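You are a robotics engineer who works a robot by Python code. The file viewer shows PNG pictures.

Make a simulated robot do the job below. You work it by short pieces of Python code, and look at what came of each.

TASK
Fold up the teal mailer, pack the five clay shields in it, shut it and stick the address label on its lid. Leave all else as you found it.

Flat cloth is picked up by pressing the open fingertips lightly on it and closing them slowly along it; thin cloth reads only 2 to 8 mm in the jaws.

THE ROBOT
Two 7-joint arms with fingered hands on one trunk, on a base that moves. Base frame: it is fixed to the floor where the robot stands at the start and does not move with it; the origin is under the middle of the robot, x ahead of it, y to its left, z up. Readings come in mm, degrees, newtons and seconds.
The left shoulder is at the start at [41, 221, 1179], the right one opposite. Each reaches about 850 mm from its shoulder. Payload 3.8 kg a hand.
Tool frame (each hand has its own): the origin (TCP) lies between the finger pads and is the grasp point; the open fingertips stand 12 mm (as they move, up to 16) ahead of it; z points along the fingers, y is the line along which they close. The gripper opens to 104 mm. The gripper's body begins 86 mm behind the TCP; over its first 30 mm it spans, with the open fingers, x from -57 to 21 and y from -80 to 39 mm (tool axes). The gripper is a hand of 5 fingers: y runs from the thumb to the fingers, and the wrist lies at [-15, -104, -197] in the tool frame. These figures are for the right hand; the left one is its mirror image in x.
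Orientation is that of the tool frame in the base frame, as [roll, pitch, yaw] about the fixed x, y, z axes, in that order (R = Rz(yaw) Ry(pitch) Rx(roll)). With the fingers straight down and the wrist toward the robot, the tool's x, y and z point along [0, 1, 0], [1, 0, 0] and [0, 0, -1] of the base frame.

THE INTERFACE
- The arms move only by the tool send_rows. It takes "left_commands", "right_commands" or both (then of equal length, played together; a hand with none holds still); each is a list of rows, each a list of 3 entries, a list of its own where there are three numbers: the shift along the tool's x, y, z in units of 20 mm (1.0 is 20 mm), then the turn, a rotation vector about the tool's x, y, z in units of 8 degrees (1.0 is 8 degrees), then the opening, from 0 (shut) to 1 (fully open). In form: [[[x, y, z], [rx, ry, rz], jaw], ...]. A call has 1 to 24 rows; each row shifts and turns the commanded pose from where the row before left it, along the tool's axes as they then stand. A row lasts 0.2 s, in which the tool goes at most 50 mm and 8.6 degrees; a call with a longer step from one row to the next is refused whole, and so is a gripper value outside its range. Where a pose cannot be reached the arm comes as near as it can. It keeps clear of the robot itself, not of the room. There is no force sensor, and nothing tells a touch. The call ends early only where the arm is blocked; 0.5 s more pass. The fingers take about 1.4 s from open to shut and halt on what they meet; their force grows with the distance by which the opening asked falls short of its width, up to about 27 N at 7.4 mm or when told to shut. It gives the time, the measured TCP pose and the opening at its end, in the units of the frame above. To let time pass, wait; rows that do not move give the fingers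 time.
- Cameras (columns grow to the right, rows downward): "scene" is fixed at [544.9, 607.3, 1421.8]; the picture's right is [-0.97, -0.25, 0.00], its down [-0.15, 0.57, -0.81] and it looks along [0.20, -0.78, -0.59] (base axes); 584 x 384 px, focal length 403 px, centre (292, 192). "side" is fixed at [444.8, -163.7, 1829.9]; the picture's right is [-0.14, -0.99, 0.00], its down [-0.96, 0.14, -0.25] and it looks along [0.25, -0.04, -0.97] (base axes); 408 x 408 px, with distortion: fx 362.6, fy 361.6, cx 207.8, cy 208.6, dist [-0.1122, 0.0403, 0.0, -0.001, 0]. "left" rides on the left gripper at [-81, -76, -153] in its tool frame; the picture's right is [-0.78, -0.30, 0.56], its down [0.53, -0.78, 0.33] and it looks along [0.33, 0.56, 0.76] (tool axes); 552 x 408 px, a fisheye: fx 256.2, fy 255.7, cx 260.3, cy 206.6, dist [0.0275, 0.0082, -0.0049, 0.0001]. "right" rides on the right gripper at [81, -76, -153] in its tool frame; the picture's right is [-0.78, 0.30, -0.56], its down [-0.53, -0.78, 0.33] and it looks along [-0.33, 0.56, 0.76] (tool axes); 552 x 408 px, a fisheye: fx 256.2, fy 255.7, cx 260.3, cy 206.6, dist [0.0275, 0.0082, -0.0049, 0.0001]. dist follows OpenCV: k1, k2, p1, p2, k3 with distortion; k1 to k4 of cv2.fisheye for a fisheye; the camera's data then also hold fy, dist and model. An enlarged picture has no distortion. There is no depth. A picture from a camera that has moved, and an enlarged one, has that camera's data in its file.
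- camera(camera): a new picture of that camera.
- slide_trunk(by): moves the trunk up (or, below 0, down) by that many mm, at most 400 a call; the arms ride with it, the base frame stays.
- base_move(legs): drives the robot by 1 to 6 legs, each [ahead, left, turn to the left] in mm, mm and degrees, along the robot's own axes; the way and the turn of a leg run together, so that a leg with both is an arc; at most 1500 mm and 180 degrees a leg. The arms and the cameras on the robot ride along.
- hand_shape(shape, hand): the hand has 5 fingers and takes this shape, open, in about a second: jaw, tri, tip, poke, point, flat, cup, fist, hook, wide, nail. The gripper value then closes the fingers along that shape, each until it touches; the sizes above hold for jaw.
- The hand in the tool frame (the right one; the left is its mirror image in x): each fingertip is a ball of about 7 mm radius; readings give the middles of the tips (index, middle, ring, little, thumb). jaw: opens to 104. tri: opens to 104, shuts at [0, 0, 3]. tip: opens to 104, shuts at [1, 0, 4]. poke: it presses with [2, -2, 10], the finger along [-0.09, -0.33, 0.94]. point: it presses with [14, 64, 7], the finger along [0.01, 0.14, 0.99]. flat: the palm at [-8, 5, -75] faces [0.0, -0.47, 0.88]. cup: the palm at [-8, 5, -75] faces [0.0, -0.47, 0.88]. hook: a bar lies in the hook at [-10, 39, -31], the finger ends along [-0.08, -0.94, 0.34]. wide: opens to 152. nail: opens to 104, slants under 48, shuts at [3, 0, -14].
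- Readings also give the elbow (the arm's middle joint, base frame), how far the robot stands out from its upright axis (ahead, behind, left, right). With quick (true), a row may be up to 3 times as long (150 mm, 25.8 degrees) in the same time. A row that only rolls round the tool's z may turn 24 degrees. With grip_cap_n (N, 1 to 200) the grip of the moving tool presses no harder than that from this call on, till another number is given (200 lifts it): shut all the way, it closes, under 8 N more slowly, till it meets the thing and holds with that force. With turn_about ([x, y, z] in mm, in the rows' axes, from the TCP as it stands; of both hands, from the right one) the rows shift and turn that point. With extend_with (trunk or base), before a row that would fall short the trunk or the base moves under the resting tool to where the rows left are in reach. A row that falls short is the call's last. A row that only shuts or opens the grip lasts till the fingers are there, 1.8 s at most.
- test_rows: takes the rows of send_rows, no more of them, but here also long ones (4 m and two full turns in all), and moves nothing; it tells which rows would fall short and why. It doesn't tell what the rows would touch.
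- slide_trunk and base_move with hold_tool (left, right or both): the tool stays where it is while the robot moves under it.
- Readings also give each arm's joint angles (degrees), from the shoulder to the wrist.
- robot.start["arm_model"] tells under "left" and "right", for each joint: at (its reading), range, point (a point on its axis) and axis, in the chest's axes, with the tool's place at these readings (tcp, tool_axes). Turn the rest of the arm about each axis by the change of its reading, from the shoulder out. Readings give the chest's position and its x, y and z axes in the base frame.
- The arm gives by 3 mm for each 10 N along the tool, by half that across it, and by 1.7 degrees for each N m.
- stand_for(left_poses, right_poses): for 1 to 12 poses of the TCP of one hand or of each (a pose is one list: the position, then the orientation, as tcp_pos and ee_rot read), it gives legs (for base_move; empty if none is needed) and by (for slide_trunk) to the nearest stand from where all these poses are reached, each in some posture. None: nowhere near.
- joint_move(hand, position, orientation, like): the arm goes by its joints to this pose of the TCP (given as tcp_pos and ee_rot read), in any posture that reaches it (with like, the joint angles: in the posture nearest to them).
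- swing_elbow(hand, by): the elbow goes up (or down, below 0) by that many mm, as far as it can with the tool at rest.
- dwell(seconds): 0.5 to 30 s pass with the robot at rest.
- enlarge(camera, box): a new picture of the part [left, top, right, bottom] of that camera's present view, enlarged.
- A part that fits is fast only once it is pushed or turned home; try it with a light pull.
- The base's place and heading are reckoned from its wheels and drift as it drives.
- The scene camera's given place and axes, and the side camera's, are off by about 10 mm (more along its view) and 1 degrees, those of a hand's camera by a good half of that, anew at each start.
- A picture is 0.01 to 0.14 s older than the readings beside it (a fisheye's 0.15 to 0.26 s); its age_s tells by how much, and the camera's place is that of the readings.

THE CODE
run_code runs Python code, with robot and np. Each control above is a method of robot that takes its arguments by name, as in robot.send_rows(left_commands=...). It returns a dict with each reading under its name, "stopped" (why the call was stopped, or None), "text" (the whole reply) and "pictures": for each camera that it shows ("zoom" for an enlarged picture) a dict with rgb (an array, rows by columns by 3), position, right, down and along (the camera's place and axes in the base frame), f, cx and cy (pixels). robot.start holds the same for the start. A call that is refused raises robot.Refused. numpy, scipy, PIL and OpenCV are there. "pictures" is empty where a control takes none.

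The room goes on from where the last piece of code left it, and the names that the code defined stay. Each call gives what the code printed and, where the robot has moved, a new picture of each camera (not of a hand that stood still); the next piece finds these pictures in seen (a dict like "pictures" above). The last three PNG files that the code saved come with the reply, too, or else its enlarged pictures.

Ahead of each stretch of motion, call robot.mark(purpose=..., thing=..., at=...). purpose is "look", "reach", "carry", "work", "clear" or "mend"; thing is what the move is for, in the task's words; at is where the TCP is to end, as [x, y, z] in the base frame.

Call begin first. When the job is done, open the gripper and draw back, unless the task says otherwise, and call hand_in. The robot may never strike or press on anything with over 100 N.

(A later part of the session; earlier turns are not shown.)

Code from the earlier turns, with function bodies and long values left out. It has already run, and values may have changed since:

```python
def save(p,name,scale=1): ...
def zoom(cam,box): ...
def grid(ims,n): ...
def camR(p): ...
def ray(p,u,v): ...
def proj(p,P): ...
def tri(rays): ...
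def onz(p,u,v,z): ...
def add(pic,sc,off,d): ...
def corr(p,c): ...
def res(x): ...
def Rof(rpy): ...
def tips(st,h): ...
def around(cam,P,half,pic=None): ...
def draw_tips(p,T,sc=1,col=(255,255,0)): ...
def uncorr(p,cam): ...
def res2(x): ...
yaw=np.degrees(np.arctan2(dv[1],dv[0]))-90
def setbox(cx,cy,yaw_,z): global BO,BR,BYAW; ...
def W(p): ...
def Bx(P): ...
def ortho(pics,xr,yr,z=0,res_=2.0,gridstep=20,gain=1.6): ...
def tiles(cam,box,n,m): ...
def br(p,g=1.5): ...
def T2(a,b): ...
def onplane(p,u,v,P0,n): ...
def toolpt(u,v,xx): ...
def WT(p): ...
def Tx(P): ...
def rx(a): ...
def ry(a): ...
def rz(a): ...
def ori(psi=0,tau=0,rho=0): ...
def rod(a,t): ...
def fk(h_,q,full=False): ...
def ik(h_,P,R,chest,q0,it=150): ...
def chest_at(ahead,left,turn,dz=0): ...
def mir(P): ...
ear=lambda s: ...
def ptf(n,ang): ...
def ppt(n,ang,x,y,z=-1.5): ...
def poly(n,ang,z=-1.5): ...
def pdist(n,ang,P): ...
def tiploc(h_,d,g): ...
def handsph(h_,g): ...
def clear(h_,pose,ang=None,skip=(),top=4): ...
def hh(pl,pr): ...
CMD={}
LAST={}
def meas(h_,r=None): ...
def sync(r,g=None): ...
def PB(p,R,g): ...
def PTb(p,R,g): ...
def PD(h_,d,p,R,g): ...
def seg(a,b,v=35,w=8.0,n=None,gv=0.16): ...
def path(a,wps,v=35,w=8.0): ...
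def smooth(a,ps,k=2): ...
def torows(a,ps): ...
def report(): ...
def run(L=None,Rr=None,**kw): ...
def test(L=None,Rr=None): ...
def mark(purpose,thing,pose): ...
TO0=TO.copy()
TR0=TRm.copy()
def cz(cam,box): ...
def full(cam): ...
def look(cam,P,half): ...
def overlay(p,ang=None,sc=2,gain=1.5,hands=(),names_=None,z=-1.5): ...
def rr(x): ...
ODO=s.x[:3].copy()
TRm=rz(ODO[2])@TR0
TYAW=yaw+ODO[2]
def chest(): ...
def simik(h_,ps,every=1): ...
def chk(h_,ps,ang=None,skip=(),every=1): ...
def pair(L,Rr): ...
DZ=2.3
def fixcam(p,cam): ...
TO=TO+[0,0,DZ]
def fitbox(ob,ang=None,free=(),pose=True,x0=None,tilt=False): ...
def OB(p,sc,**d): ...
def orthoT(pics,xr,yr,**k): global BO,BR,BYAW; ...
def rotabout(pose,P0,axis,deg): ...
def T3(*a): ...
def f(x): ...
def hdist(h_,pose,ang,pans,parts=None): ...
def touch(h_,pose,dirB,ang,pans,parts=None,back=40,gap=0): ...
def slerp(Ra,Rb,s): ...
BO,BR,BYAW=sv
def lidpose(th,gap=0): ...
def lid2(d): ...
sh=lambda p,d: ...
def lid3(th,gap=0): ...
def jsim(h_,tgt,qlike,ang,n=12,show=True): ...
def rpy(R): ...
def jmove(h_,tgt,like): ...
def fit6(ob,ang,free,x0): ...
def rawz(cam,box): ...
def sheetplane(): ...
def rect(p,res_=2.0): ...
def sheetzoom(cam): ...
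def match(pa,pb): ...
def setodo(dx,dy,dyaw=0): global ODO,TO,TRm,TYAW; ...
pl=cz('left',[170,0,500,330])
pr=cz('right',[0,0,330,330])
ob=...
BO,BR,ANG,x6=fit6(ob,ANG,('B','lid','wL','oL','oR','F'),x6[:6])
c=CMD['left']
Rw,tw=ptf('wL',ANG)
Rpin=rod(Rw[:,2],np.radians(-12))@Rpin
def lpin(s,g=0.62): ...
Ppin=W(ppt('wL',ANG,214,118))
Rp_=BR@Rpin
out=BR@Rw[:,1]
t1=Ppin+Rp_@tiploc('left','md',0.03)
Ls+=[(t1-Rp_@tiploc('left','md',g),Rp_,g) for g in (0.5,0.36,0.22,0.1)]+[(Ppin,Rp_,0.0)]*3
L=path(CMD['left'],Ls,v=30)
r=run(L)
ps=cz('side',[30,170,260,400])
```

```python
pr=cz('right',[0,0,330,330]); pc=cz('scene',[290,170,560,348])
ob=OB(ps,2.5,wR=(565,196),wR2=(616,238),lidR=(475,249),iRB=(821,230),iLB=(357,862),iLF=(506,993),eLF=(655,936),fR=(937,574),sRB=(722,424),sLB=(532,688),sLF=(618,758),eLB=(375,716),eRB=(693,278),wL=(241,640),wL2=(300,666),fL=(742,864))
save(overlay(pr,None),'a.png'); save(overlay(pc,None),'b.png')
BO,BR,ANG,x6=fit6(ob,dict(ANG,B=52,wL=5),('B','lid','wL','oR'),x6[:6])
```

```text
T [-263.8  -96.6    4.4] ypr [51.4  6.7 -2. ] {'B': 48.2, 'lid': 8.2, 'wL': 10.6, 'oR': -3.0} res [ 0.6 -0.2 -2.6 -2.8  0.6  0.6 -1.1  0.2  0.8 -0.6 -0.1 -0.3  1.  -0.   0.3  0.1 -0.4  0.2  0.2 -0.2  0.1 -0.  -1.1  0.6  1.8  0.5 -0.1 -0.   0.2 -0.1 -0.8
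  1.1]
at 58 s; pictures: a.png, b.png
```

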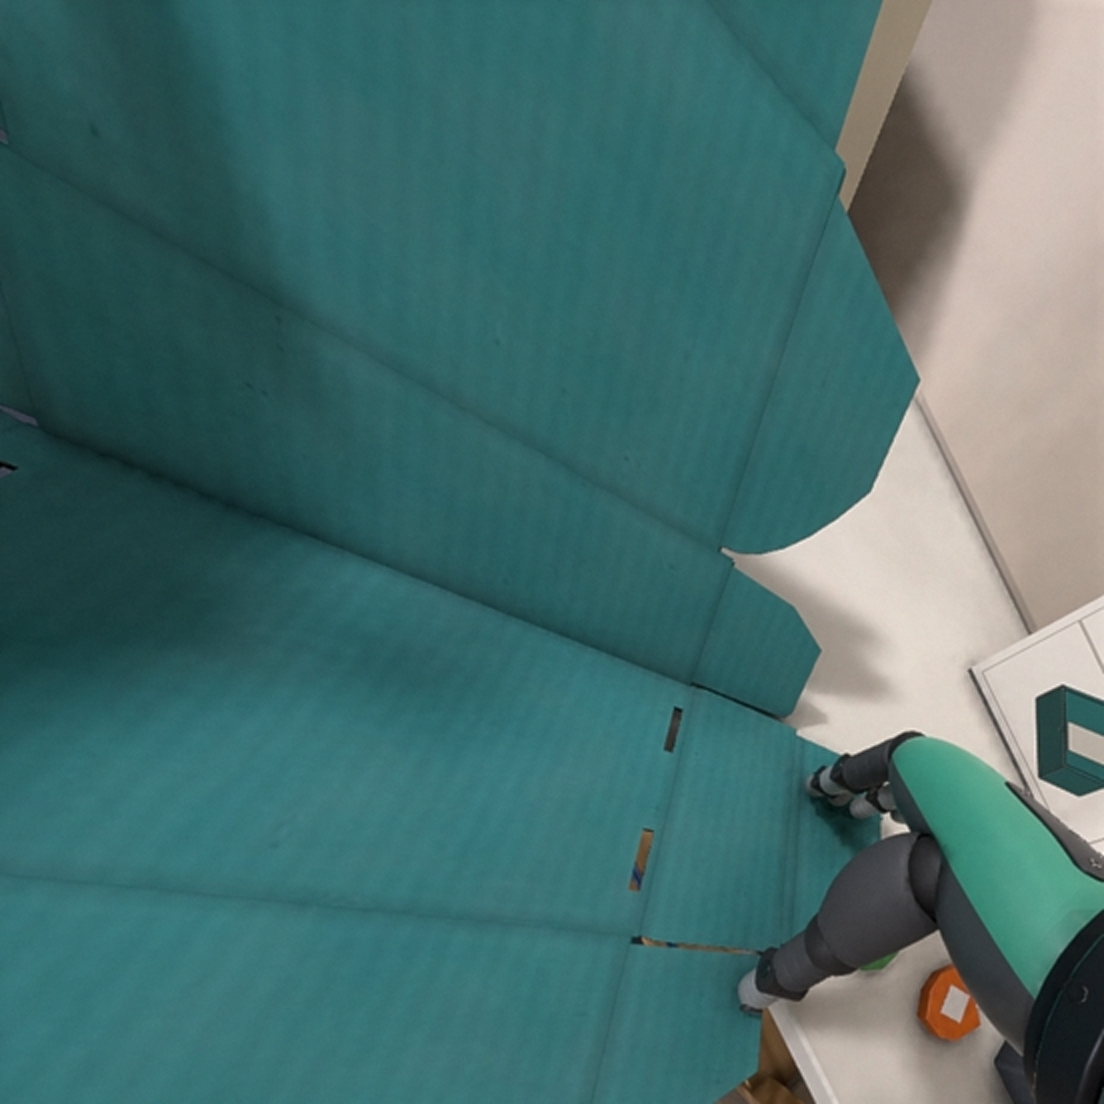

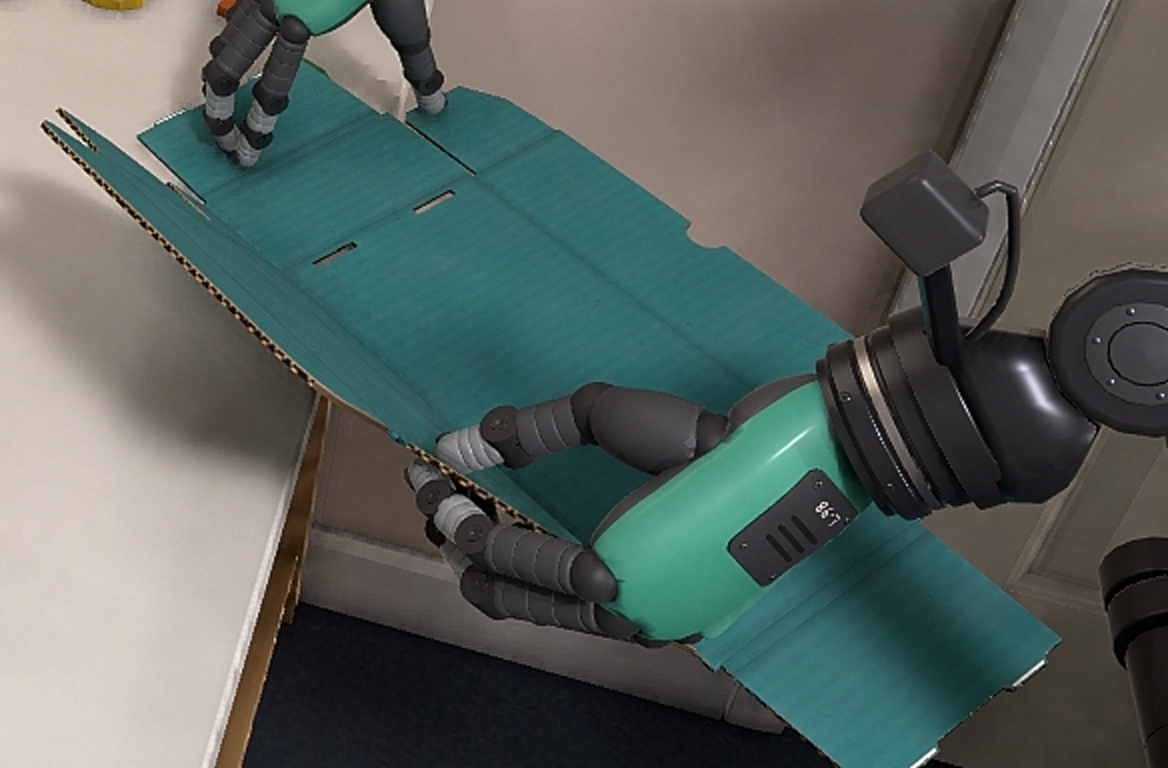

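```python
ob+=OB(pr,2,wR=(920,379),wR2=(872,491),lidR=(845,161),eRB=(821,651),sRB=(673,729),sRF=(641,860),eRF=(757,1074))+OB(pc,2,iRB=(137,135),sRB=(334,254),sRF=(434,202),fR=(557,129),iLF=(1061,640))
BO,BR,ANG,x6=fit6(ob,ANG,('B','lid','wL','oR'),x6[:6])
pivW=tips(LAST['r'],'right')[:2].mean(0); pivB=Bx(pivW); print(pivB,Tx(pivW))
c=CMD['left']; relp=Bx(c[0]); relR=BR.T@c[1]
def swing(s):
    yw=x6[3]+(7-x6[3])*s; k=1-np.clip(s*1.15,0,1); Rb=TRm@rz(yw)@ry(x6[4]*k)@rx(x6[5]*k)
    o=pivW-Rb@pivB; o[2]=TO[2]+x6[2]*k
    return (o+Rb@relp+[0,0,9*min(1,s*6)],Rb@relR,0.0),Tx(o)
for s_ in (0,.25,.5,.75,1):
    p,o=swing(s_); print(s_,o,Tx(p[0]),clear('left',p,None,top=2),'wr',np.round(Tx(p[0]+p[1]@[15,-104,-197])))
SS=[0,0,.015,.04,.08,.13,.19,.25,.31,.37,.43,.48,.52,.54]
L=[swing(s_)[0] for s_ in SS]; test(L+[swing(s_)[0] for s_ in (.7,.85,1)])
mark('mend','teal mailer',swing(1)[0])
r=run(L,seg(CMD['right'],(CMD['right'][0]+[0,0,3.0],CMD['right'][1],1.0),n=2))
print(r['left_fingertips'])
```

```text
T [-264.2  -97.2    5. ] ypr [51.3  6.4 -1.8] {'B': 49.3, 'lid': 5.9, 'wL': 10.8, 'oR': -1.2} res [ 1.9 -0.6 -1.1 -2.7  1.6 -0.2 -0.3 -0.4  0.5 -0.4 -0.3  0.2  1.1  0.5  1.   0.9  0.4  0.6  0.4  0.   0.4  0.4 -0.7  1.2  3.5  1.1  0.  -0.7  0.5 -0.1 -0.5
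  1.7 -0.4 -0.2 -1.8 -0.3  0.2  0.  -0.6 -2.3 -0.2 -1.5  0.1 -1.4  0.9 -1.5 -0.2  0.2  0.1  0.  -0.2 -1.   0.6  0.5 -1.6  0.7]
[  25.3 -195.9    2.9] [ -95.  -199.2   11. ]
0 [-264.2  -97.2    5. ] [-238.2  105.3  118.7] [(115.7, 'table', 'rg1'), (247.0, 'cab', 'ix0')] wr [-428.  109.  236.]
0.25 [-241.2  -66.3    3.6] [-178.8  124.1  132.8] [(98.2, 'table', 'rg1'), (199.9, 'cab', 'md0')] wr [-367.  161.  248.]
0.5 [-212.7  -40.6    2.1] [-117.8  131.4  137.8] [(97.6, 'table', 'lt1'), (164.2, 'oven', 'ix0')] wr [-298.  201.  250.]
0.75 [-179.9  -20.8    0.7] [-57.3 127.3 142.6] [(102.2, 'table', 'lt1'), (128.7, 'oven', 'palm')] wr [-224.  228.  252.]
1 [-144.    -7.8    0. ] [  2.8 113.2 144.8] [(104.3, 'table', 'lt1'), (111.1, 'oven', 'wrist')] wr [-143.  244.  253.]
left 17 every row is in reach
left fingertips at the last pose, as now bent (base frame): [[742.0, 90.0, 947.0], [731.0, 94.0, 934.0], [721.0, 101.0, 923.0], [712.0, 116.0, 914.0], [729.0, 92.0, 952.0]]
left tcpB [258.4  15.6 164.5] err [-1.  -0.6  0.2] rot [-0.1 -0.3  0.2] gap 7.5 q [ 22.  24. -21. 114.  14. -66. 118.] elbT [-553.  353.  123.]
right tcpB [ -30.3 -177.2    8.2] err [ 2.1 -2.7  3.7] rot [-0.8 -1.3 -0. ] gap 102.8 q [ 43.  48. -39.  90.  62. -64.  -9.] elbT [-511. -404.  218.]
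[[-6.9, 11.6, 4.2], [9.8, 10.7, 3.2], [28.2, 8.8, 0.7], [40.2, 10.4, -14.0], [-3.1, 0.9, -2.3]]
at 61 s; pictures: scene, left, side
```

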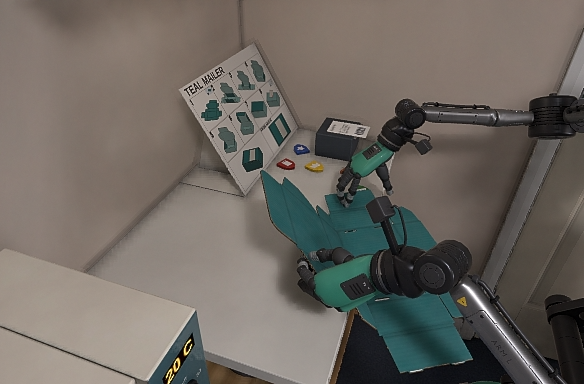

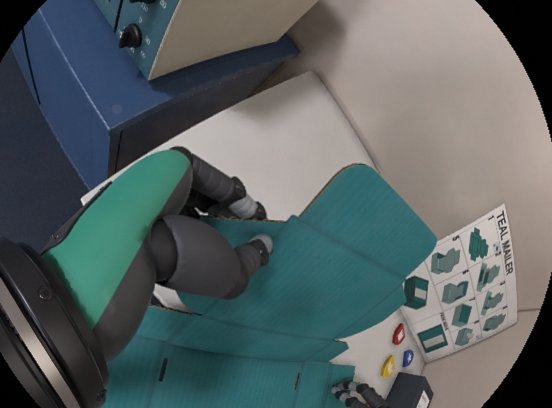

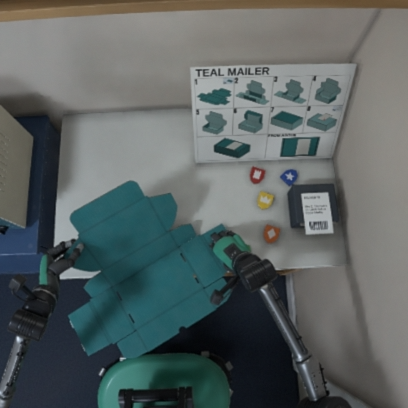

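```python
L=[swing(s_)[0] for s_ in (.57,.62,.68,.74,.80,.86,.91,.95,.98,1.0)]
r=run(L)
ps=cz('side',[30,130,260,360]); pr=cz('right',[0,0,370,370]); pc=cz('scene',[190,160,460,338])
setbox(*WT([-144,-8,0])[:2],TYAW+7,TO[2])
save(overlay(ps,ANG,z=0,sc=2.5),'a.png'); save(overlay(pr,ANG,z=0),'b.png'); save(overlay(pc,ANG,z=0),'c.png')
```

```text
left tcpB [311.1 -82.7 173.6] err [-2.2 -0.5 -0. ] rot [ 0.3 -0.   0.2] gap 7.6 q [ 47.  21. -26.  77.  46. -53.  82.] elbT [-449.  331.  181.]
right tcpB [ -30.4 -177.3    8.5] err [ 2.  -2.7  3.9] rot [-0.8 -1.3 -0. ] gap 102.9 q [ 43.  48. -39.  90.  62. -64.  -9.] elbT [-512. -404.  220.]
at 65 s; pictures: scene, left, side, a.png, b.png, c.png
```

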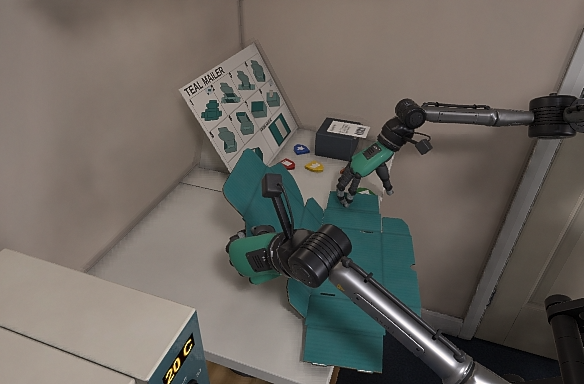

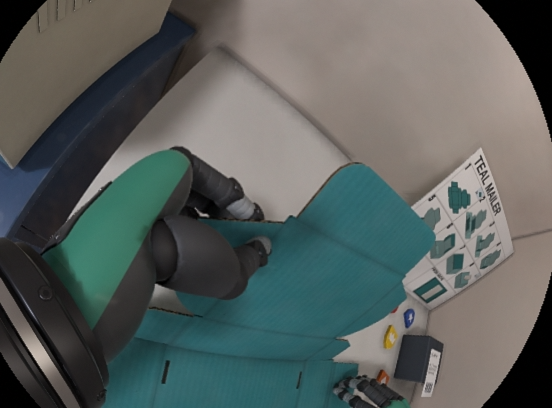

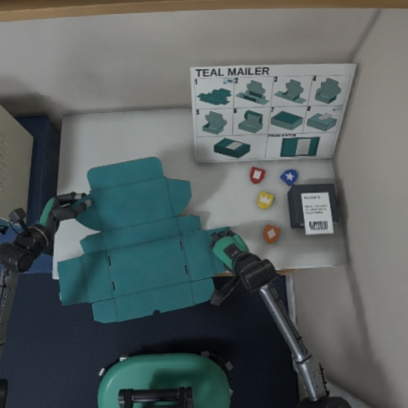

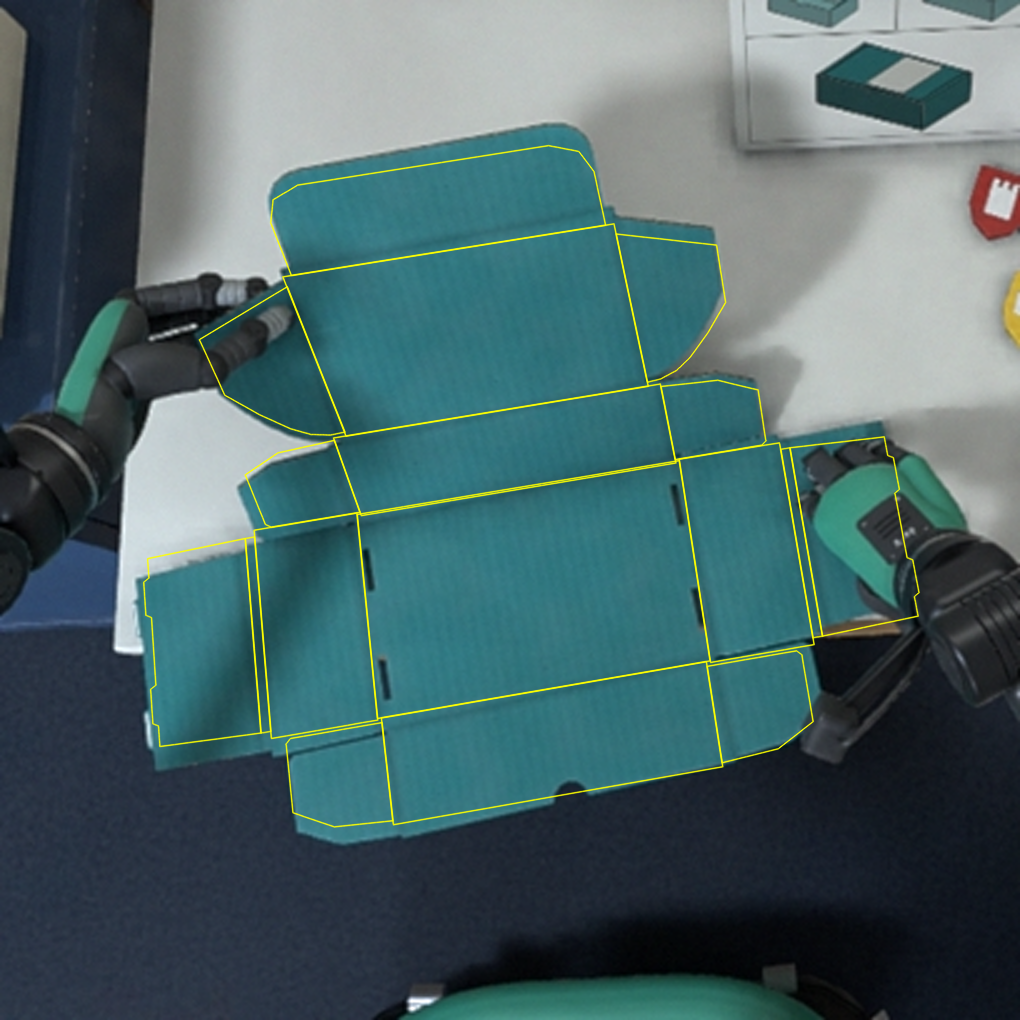

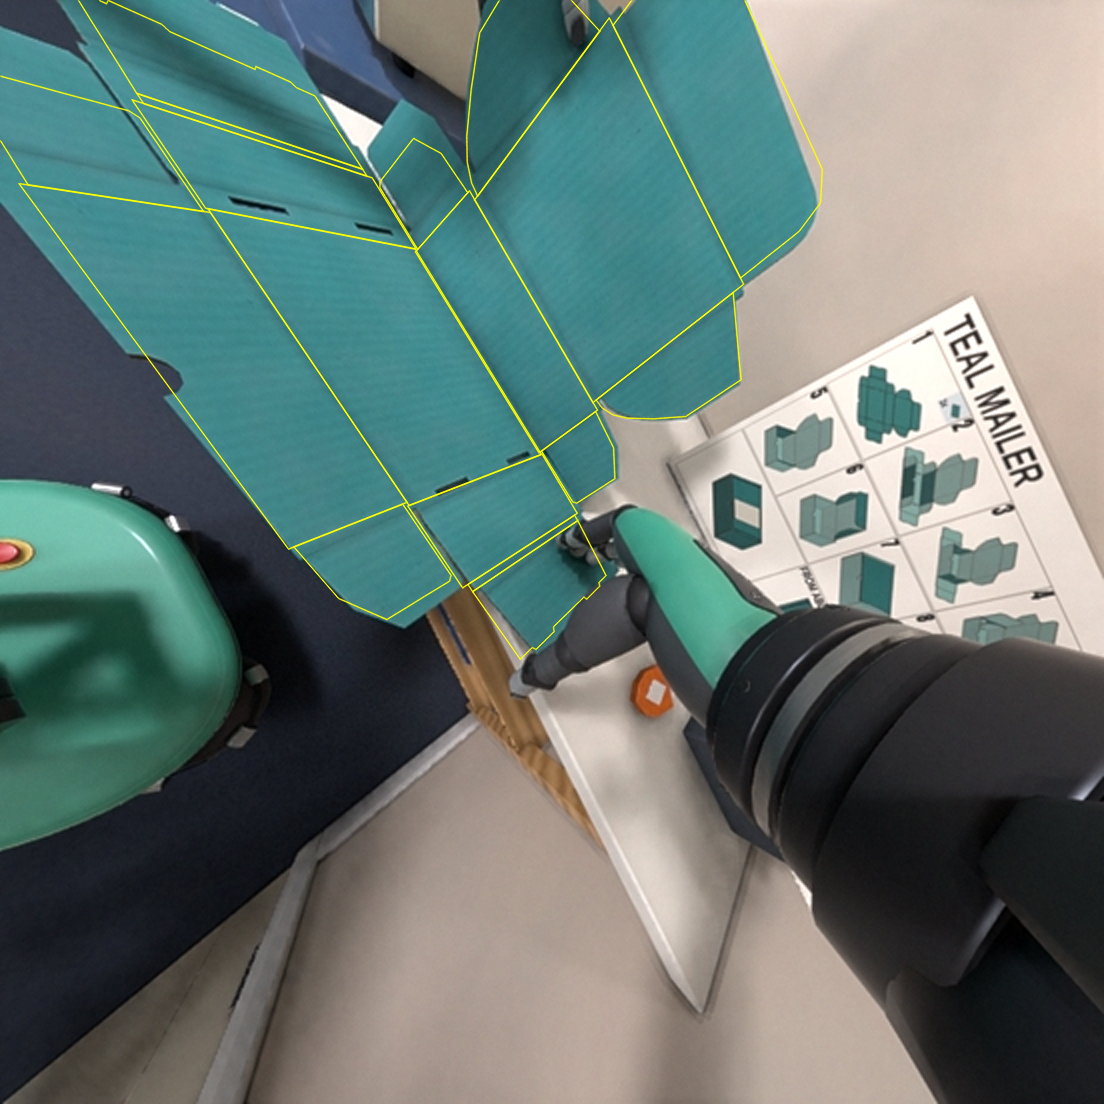

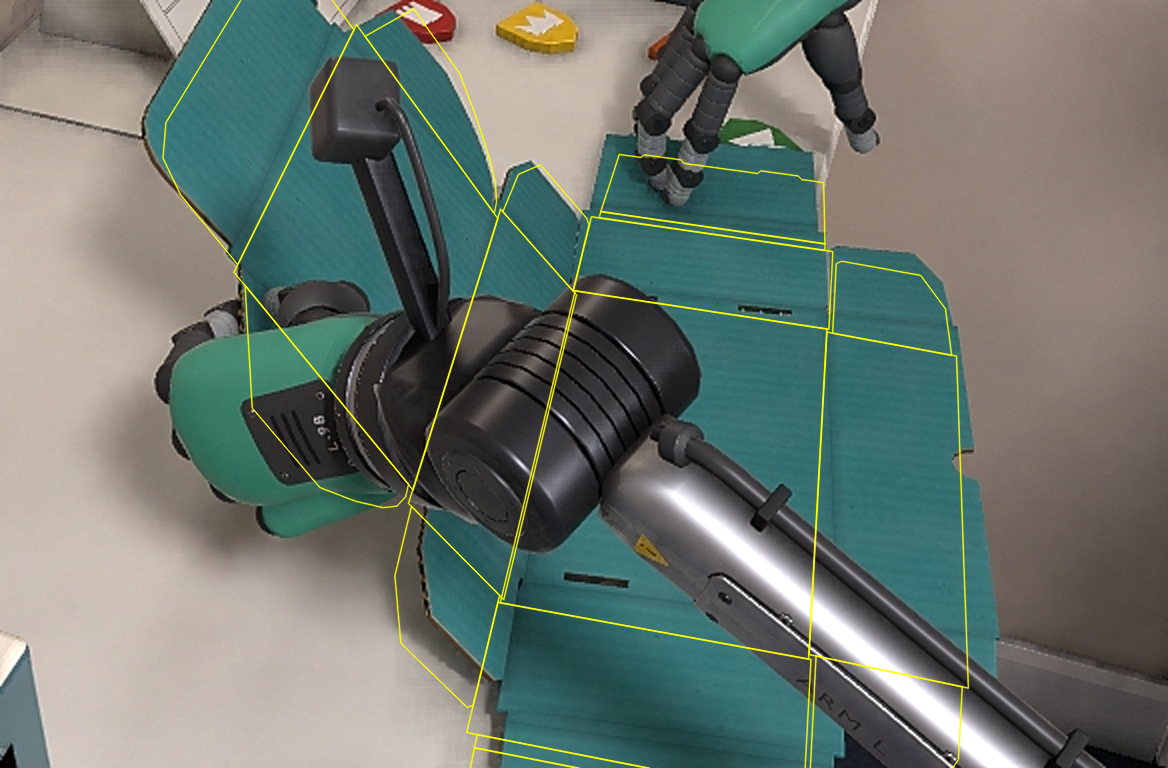

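```python
c=CMD['left']; d=TRm@np.array([39,44,0.])
lw=lambda s,dz:(c[0]+d*s+[0,0,dz],c[1],0.0)
L=[lw(0,0),lw(0,0),lw(0,0),lw(.06,0),lw(.18,-1),lw(.34,-2),lw(.52,-4),lw(.70,-6),lw(.85,-8),lw(.95,-10),lw(1,-12)]
sv=(BO.copy(),BR.copy(),BYAW); setbox(*WT([-105,38,0])[:2],TYAW+8,TO[2])
Rh=PD('right','md',[50,-210,36],ori(10,1),0.87)
cr=CMD['right']; Rr=smooth(cr,path(cr,[((cr[0]+[0,0,22],cr[1],1.0),8),(Rh,14)]),1)
print(len(Rr),clear('left',L[-1],None,top=2)); test(L,Rr)
mark('mend','teal mailer',L[-1]); r=run(L,Rr)
ps=cz('side',[20,110,260,350]); pr=cz('right',[0,0,370,370]); pc=cz('scene',[170,160,440,338])
save(overlay(ps,ANG,z=0,sc=2.5),'a.png'); save(overlay(pr,ANG,z=0),'b.png'); save(overlay(pc,ANG,z=0),'c.png')
```

```text
10 [(52.3, 'oven', 'wrist'), (92.3, 'table', 'lt1')]
left 11 every row is in reach
left fingertips at the last pose, as now bent (base frame): [[784.0, 130.0, 935.0], [774.0, 135.0, 922.0], [764.0, 140.0, 909.0], [753.0, 155.0, 903.0], [772.0, 132.0, 939.0]]
right 10 every row is in reach
right fingertips at the last pose, as now bent (base frame): [[676.0, -162.0, 849.0], [683.0, -178.0, 849.0], [686.0, -194.0, 853.0], [687.0, -209.0, 872.0], [565.0, -194.0, 846.0]]
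left tcpB [161.8  96.5 133.7] err [-0.2 -1.1  0.9] rot [ 0.2  0.  -0. ] gap 8.5 q [ 54.  19. -24.  60.  54. -50.  68.] elbT [-428.  325.  206.]
right tcpB [  -0.2 -206.9   46. ] err [3.  1.3 6.7] rot [ 0.4 -1.2  0. ] gap 89.6 q [ 47.  36. -41.  86.  43. -61.  13.] elbT [-476. -356.  203.]
at 68 s; pictures: scene, right, left, side, a.png, b.png, c.png
```

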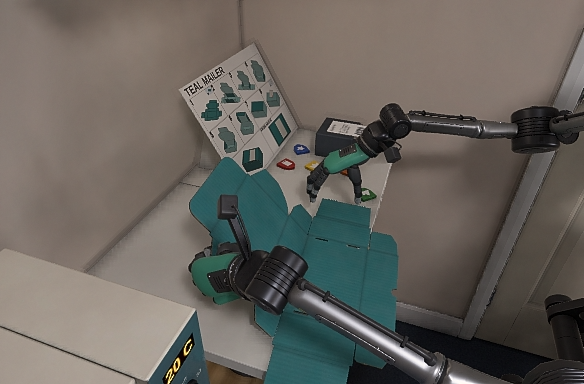

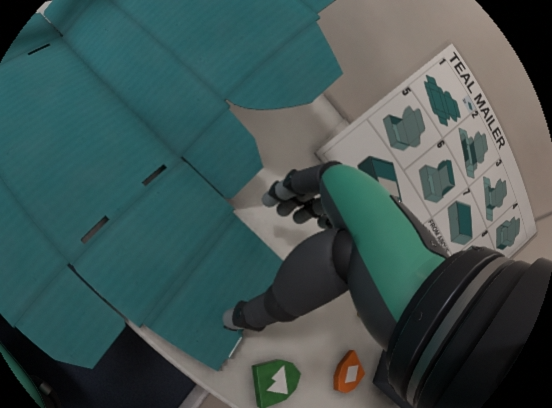

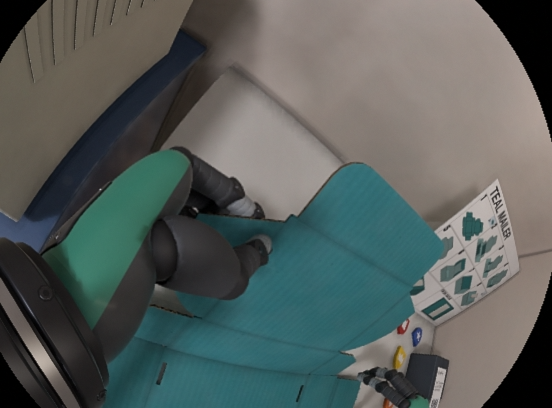

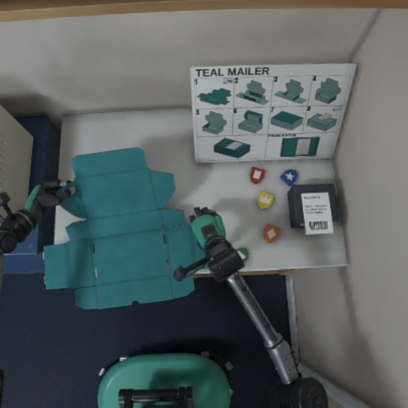

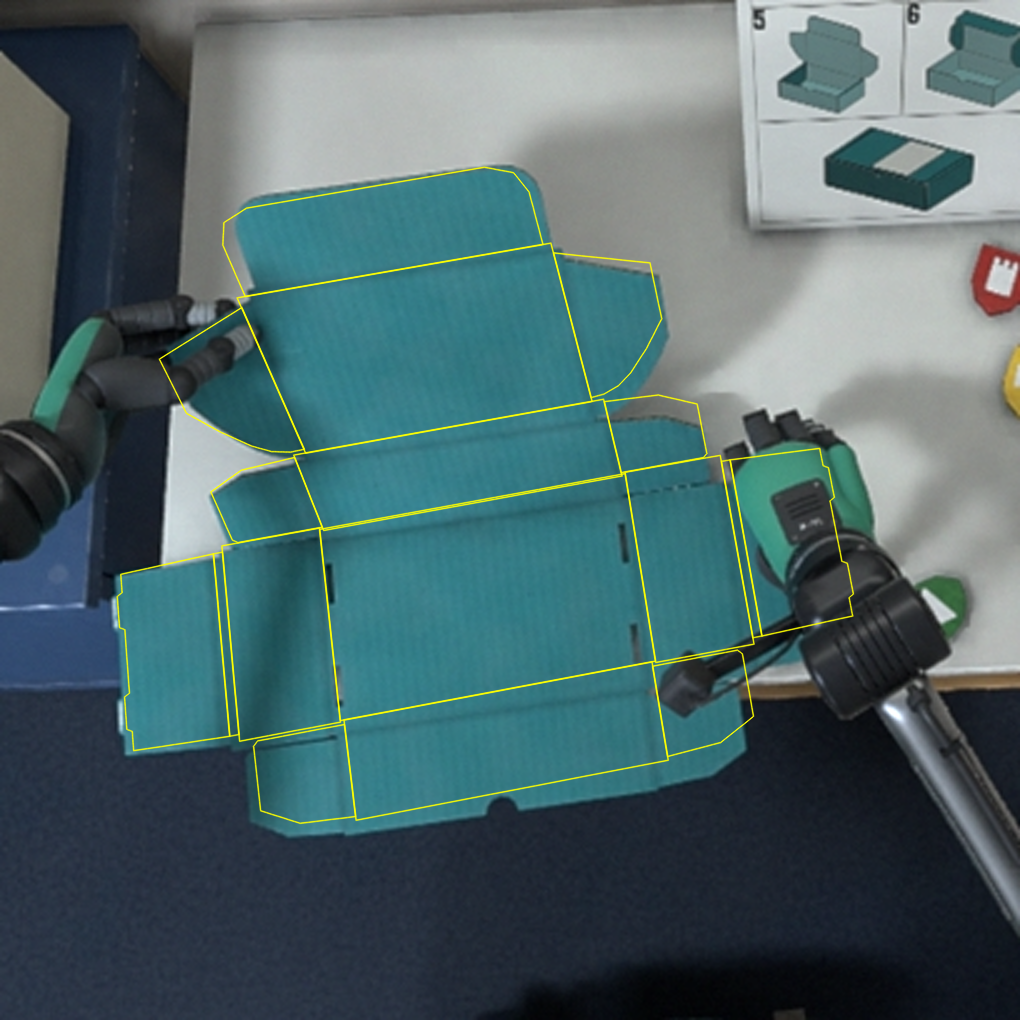

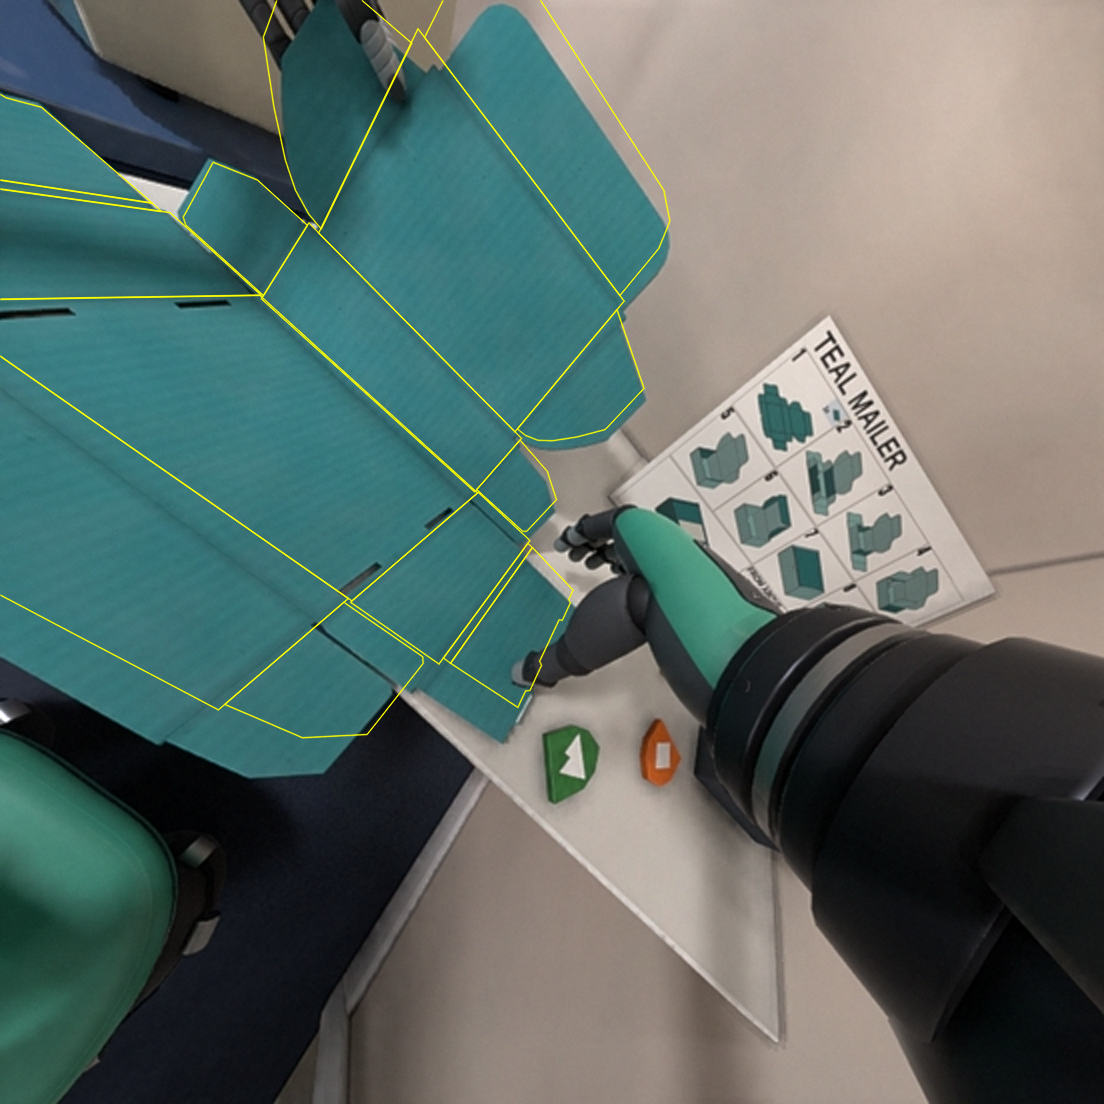

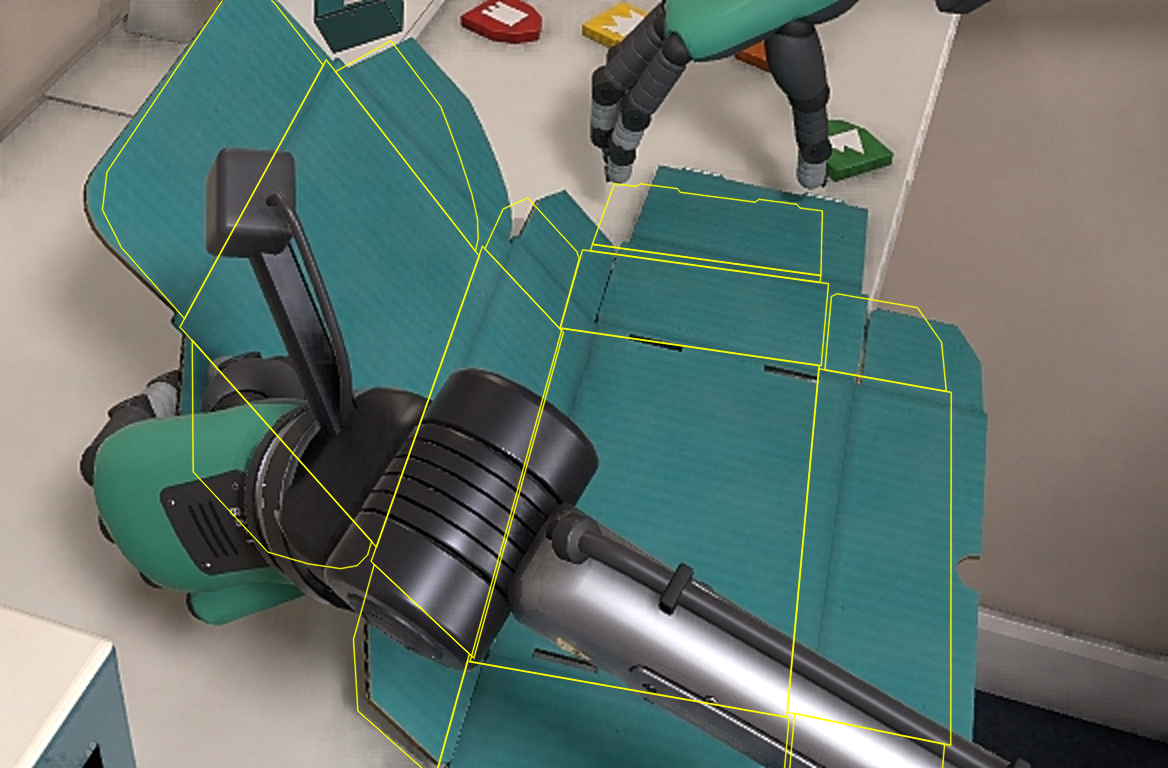

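```python
def resync(h_): CMD[h_]=(*meas(h_),CMD[h_][2])
resync('right')
ob=OB(ps,2.5,iLB=(116,578),iLF=(126,754),eLF=(252,821),eRF=(746,750),sRB=(624,542),sRF=(635,642),sLB=(330,583),sLF=(338,686),eLB=(209,495),eRB=(699,430),wR=(657,275),wR2=(669,332),lidR=(560,248),fL=(344,837),fR=(660,791))+OB(pr,2,sRB=(439,519),sRF=(361,579),sLB=(203,304),iRF=(503,742),eRF=(323,773),eLB=(208,157),wR=(646,399),lidR=(628,318),fR=(159,744))+OB(pc,2,iRB=(659,166),iRF=(868,209),sRB=(656,343),sRF=(791,373),eRB=(565,190),sLB=(565,660),eRF=(957,324))
BO,BR,ANG,x6=fit6(ob,ANG,('B','lid','oR','oL'),[-118,36,3,5,0,2])
print(Bx(tips(LAST['r'],'right')))
save(orthoT([look('side',WT([-130,-250,0]),35)],(-200,-60),(-340,-180),z=5,res_=5,gridstep=10,gain=1.3),'a.png')
```

```text
T [-118.2   38.2    2.5] ypr [ 5.4 -2.9 -0.6] {'B': 44.4, 'lid': -0.1, 'oR': 2.2, 'oL': 2.2} res [ 0.7 -2.2 -0.3  0.2  0.9 -0.6  1.4 -0.8  1.   0.1  1.6  1.   2.2  0.   2.1 -0.4  2.8  0.7  3.6 -1.2  2.  -0.7  1.   1.8  1.2 -0.4  2.5 -1.9  0.5 -1.4 -1.3
 -4.1 -2.5 -3.3 -1.9 -3.4 -1.   0.  -1.8 -1.  -0.4 -0.  -2.2 -0.8 -4.3 -2.2 -3.2 -0.9 -0.5  0.  -0.4 -0.7 -0.7  0.1 -0.1 -0.2 -0.2  0.5  0.3  0.4 -0.6  0.3]
[[  74.1 -190.9   36.8]
 [  78.9 -208.9   35.1]
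 [  82.6 -223.2   39.6]
 [  83.2 -239.4   54.1]
 [ -27.  -219.7   37.7]]
at 68 s; pictures: a.png
```

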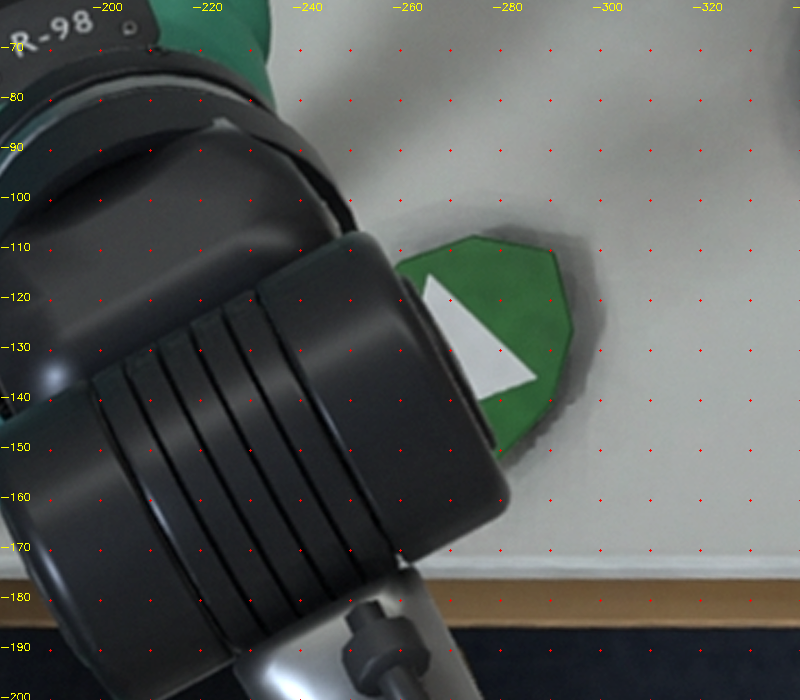

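```python
setbox(*WT([-118.2,38.2,0])[:2],TYAW+5.4,TO[2]); ANG=dict(B=45,lid=2,wL=18)
Ro=ori(9,0.8); Rside=PD('right','md',[48,-211,0.0],Ro,0.87)
Rr=path(CMD['right'],[(sh(Rside,[0,0,20]),18),(sh(Rside,[0,0,9]),7),(Rside,3.5)])
print([clear('right',sh(Rside,[0,0,7]),dict(B=t,lid=8),skip=('iR','table','sR','oR'),top=1) for t in (90,110,130,140,150,165,175)])
c=CMD['left']; t0=c[0]+c[1]@np.array([10,11,3.5])
L=[c]*(len(Rr)-2)+[(t0-c[1]@tiploc('left','md',g),c[1],g) for g in (0.15,0.3,0.45,0.6,0.75)]
mark('reach','teal mailer',Rside); r=run(L,Rr)
print(Bx(tips(r,'right')),Bx(tips(r,'left')))
ps=cz('side',[20,110,260,350]); pr=cz('right',[0,0,370,370]); pl=cz('left',[130,100,438,408])
save(overlay(ps,ANG,z=0,sc=2.5),'a.png'); save(overlay(pr,ANG,z=0),'b.png'); save(overlay(pl,ANG,z=0),'c.png')
```

```text
[[(18.0, 'eBR', 'ix1')], [(12.0, 'eBR', 'ix1')], [(13.6, 'eBR', 'ix1')], [(15.1, 'eBR', 'ix2')], [(16.4, 'eBR', 'ix2')], [(18.0, 'eBR', 'ix2')], [(19.0, 'eBR', 'ix2')]]
left tcpB [141.5  89.7 147.6] err [-0.3 -1.5 -1. ] rot [0.2 0.2 0. ] gap 78.7 q [ 49.  22. -25.  72.  51. -53.  77.] elbT [-444.  343.  191.]
right tcpB [  -4.4 -208.2   10.2] err [0.8 0.1 6.7] rot [-0.  -0.6  0.2] gap 91.6 q [ 41.  38. -41.  90.  38. -59.  19.] elbT [-494. -362.  189.]
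[[  46.1 -193.6    8.3]
 [  48.9 -210.6    7.7]
 [  52.5 -226.4   12. ]
 [  51.6 -242.2   26.8]
 [ -57.8 -215.9    5.5]] [[183.7 101.5 131.5]
 [174.5 105.8 117.3]
 [165.3 111.9 105. ]
 [155.6 129.4  98.7]
 [103.1  69.2 166.2]]
at 71 s; pictures: scene, right, left, side, a.png, b.png, c.png
```

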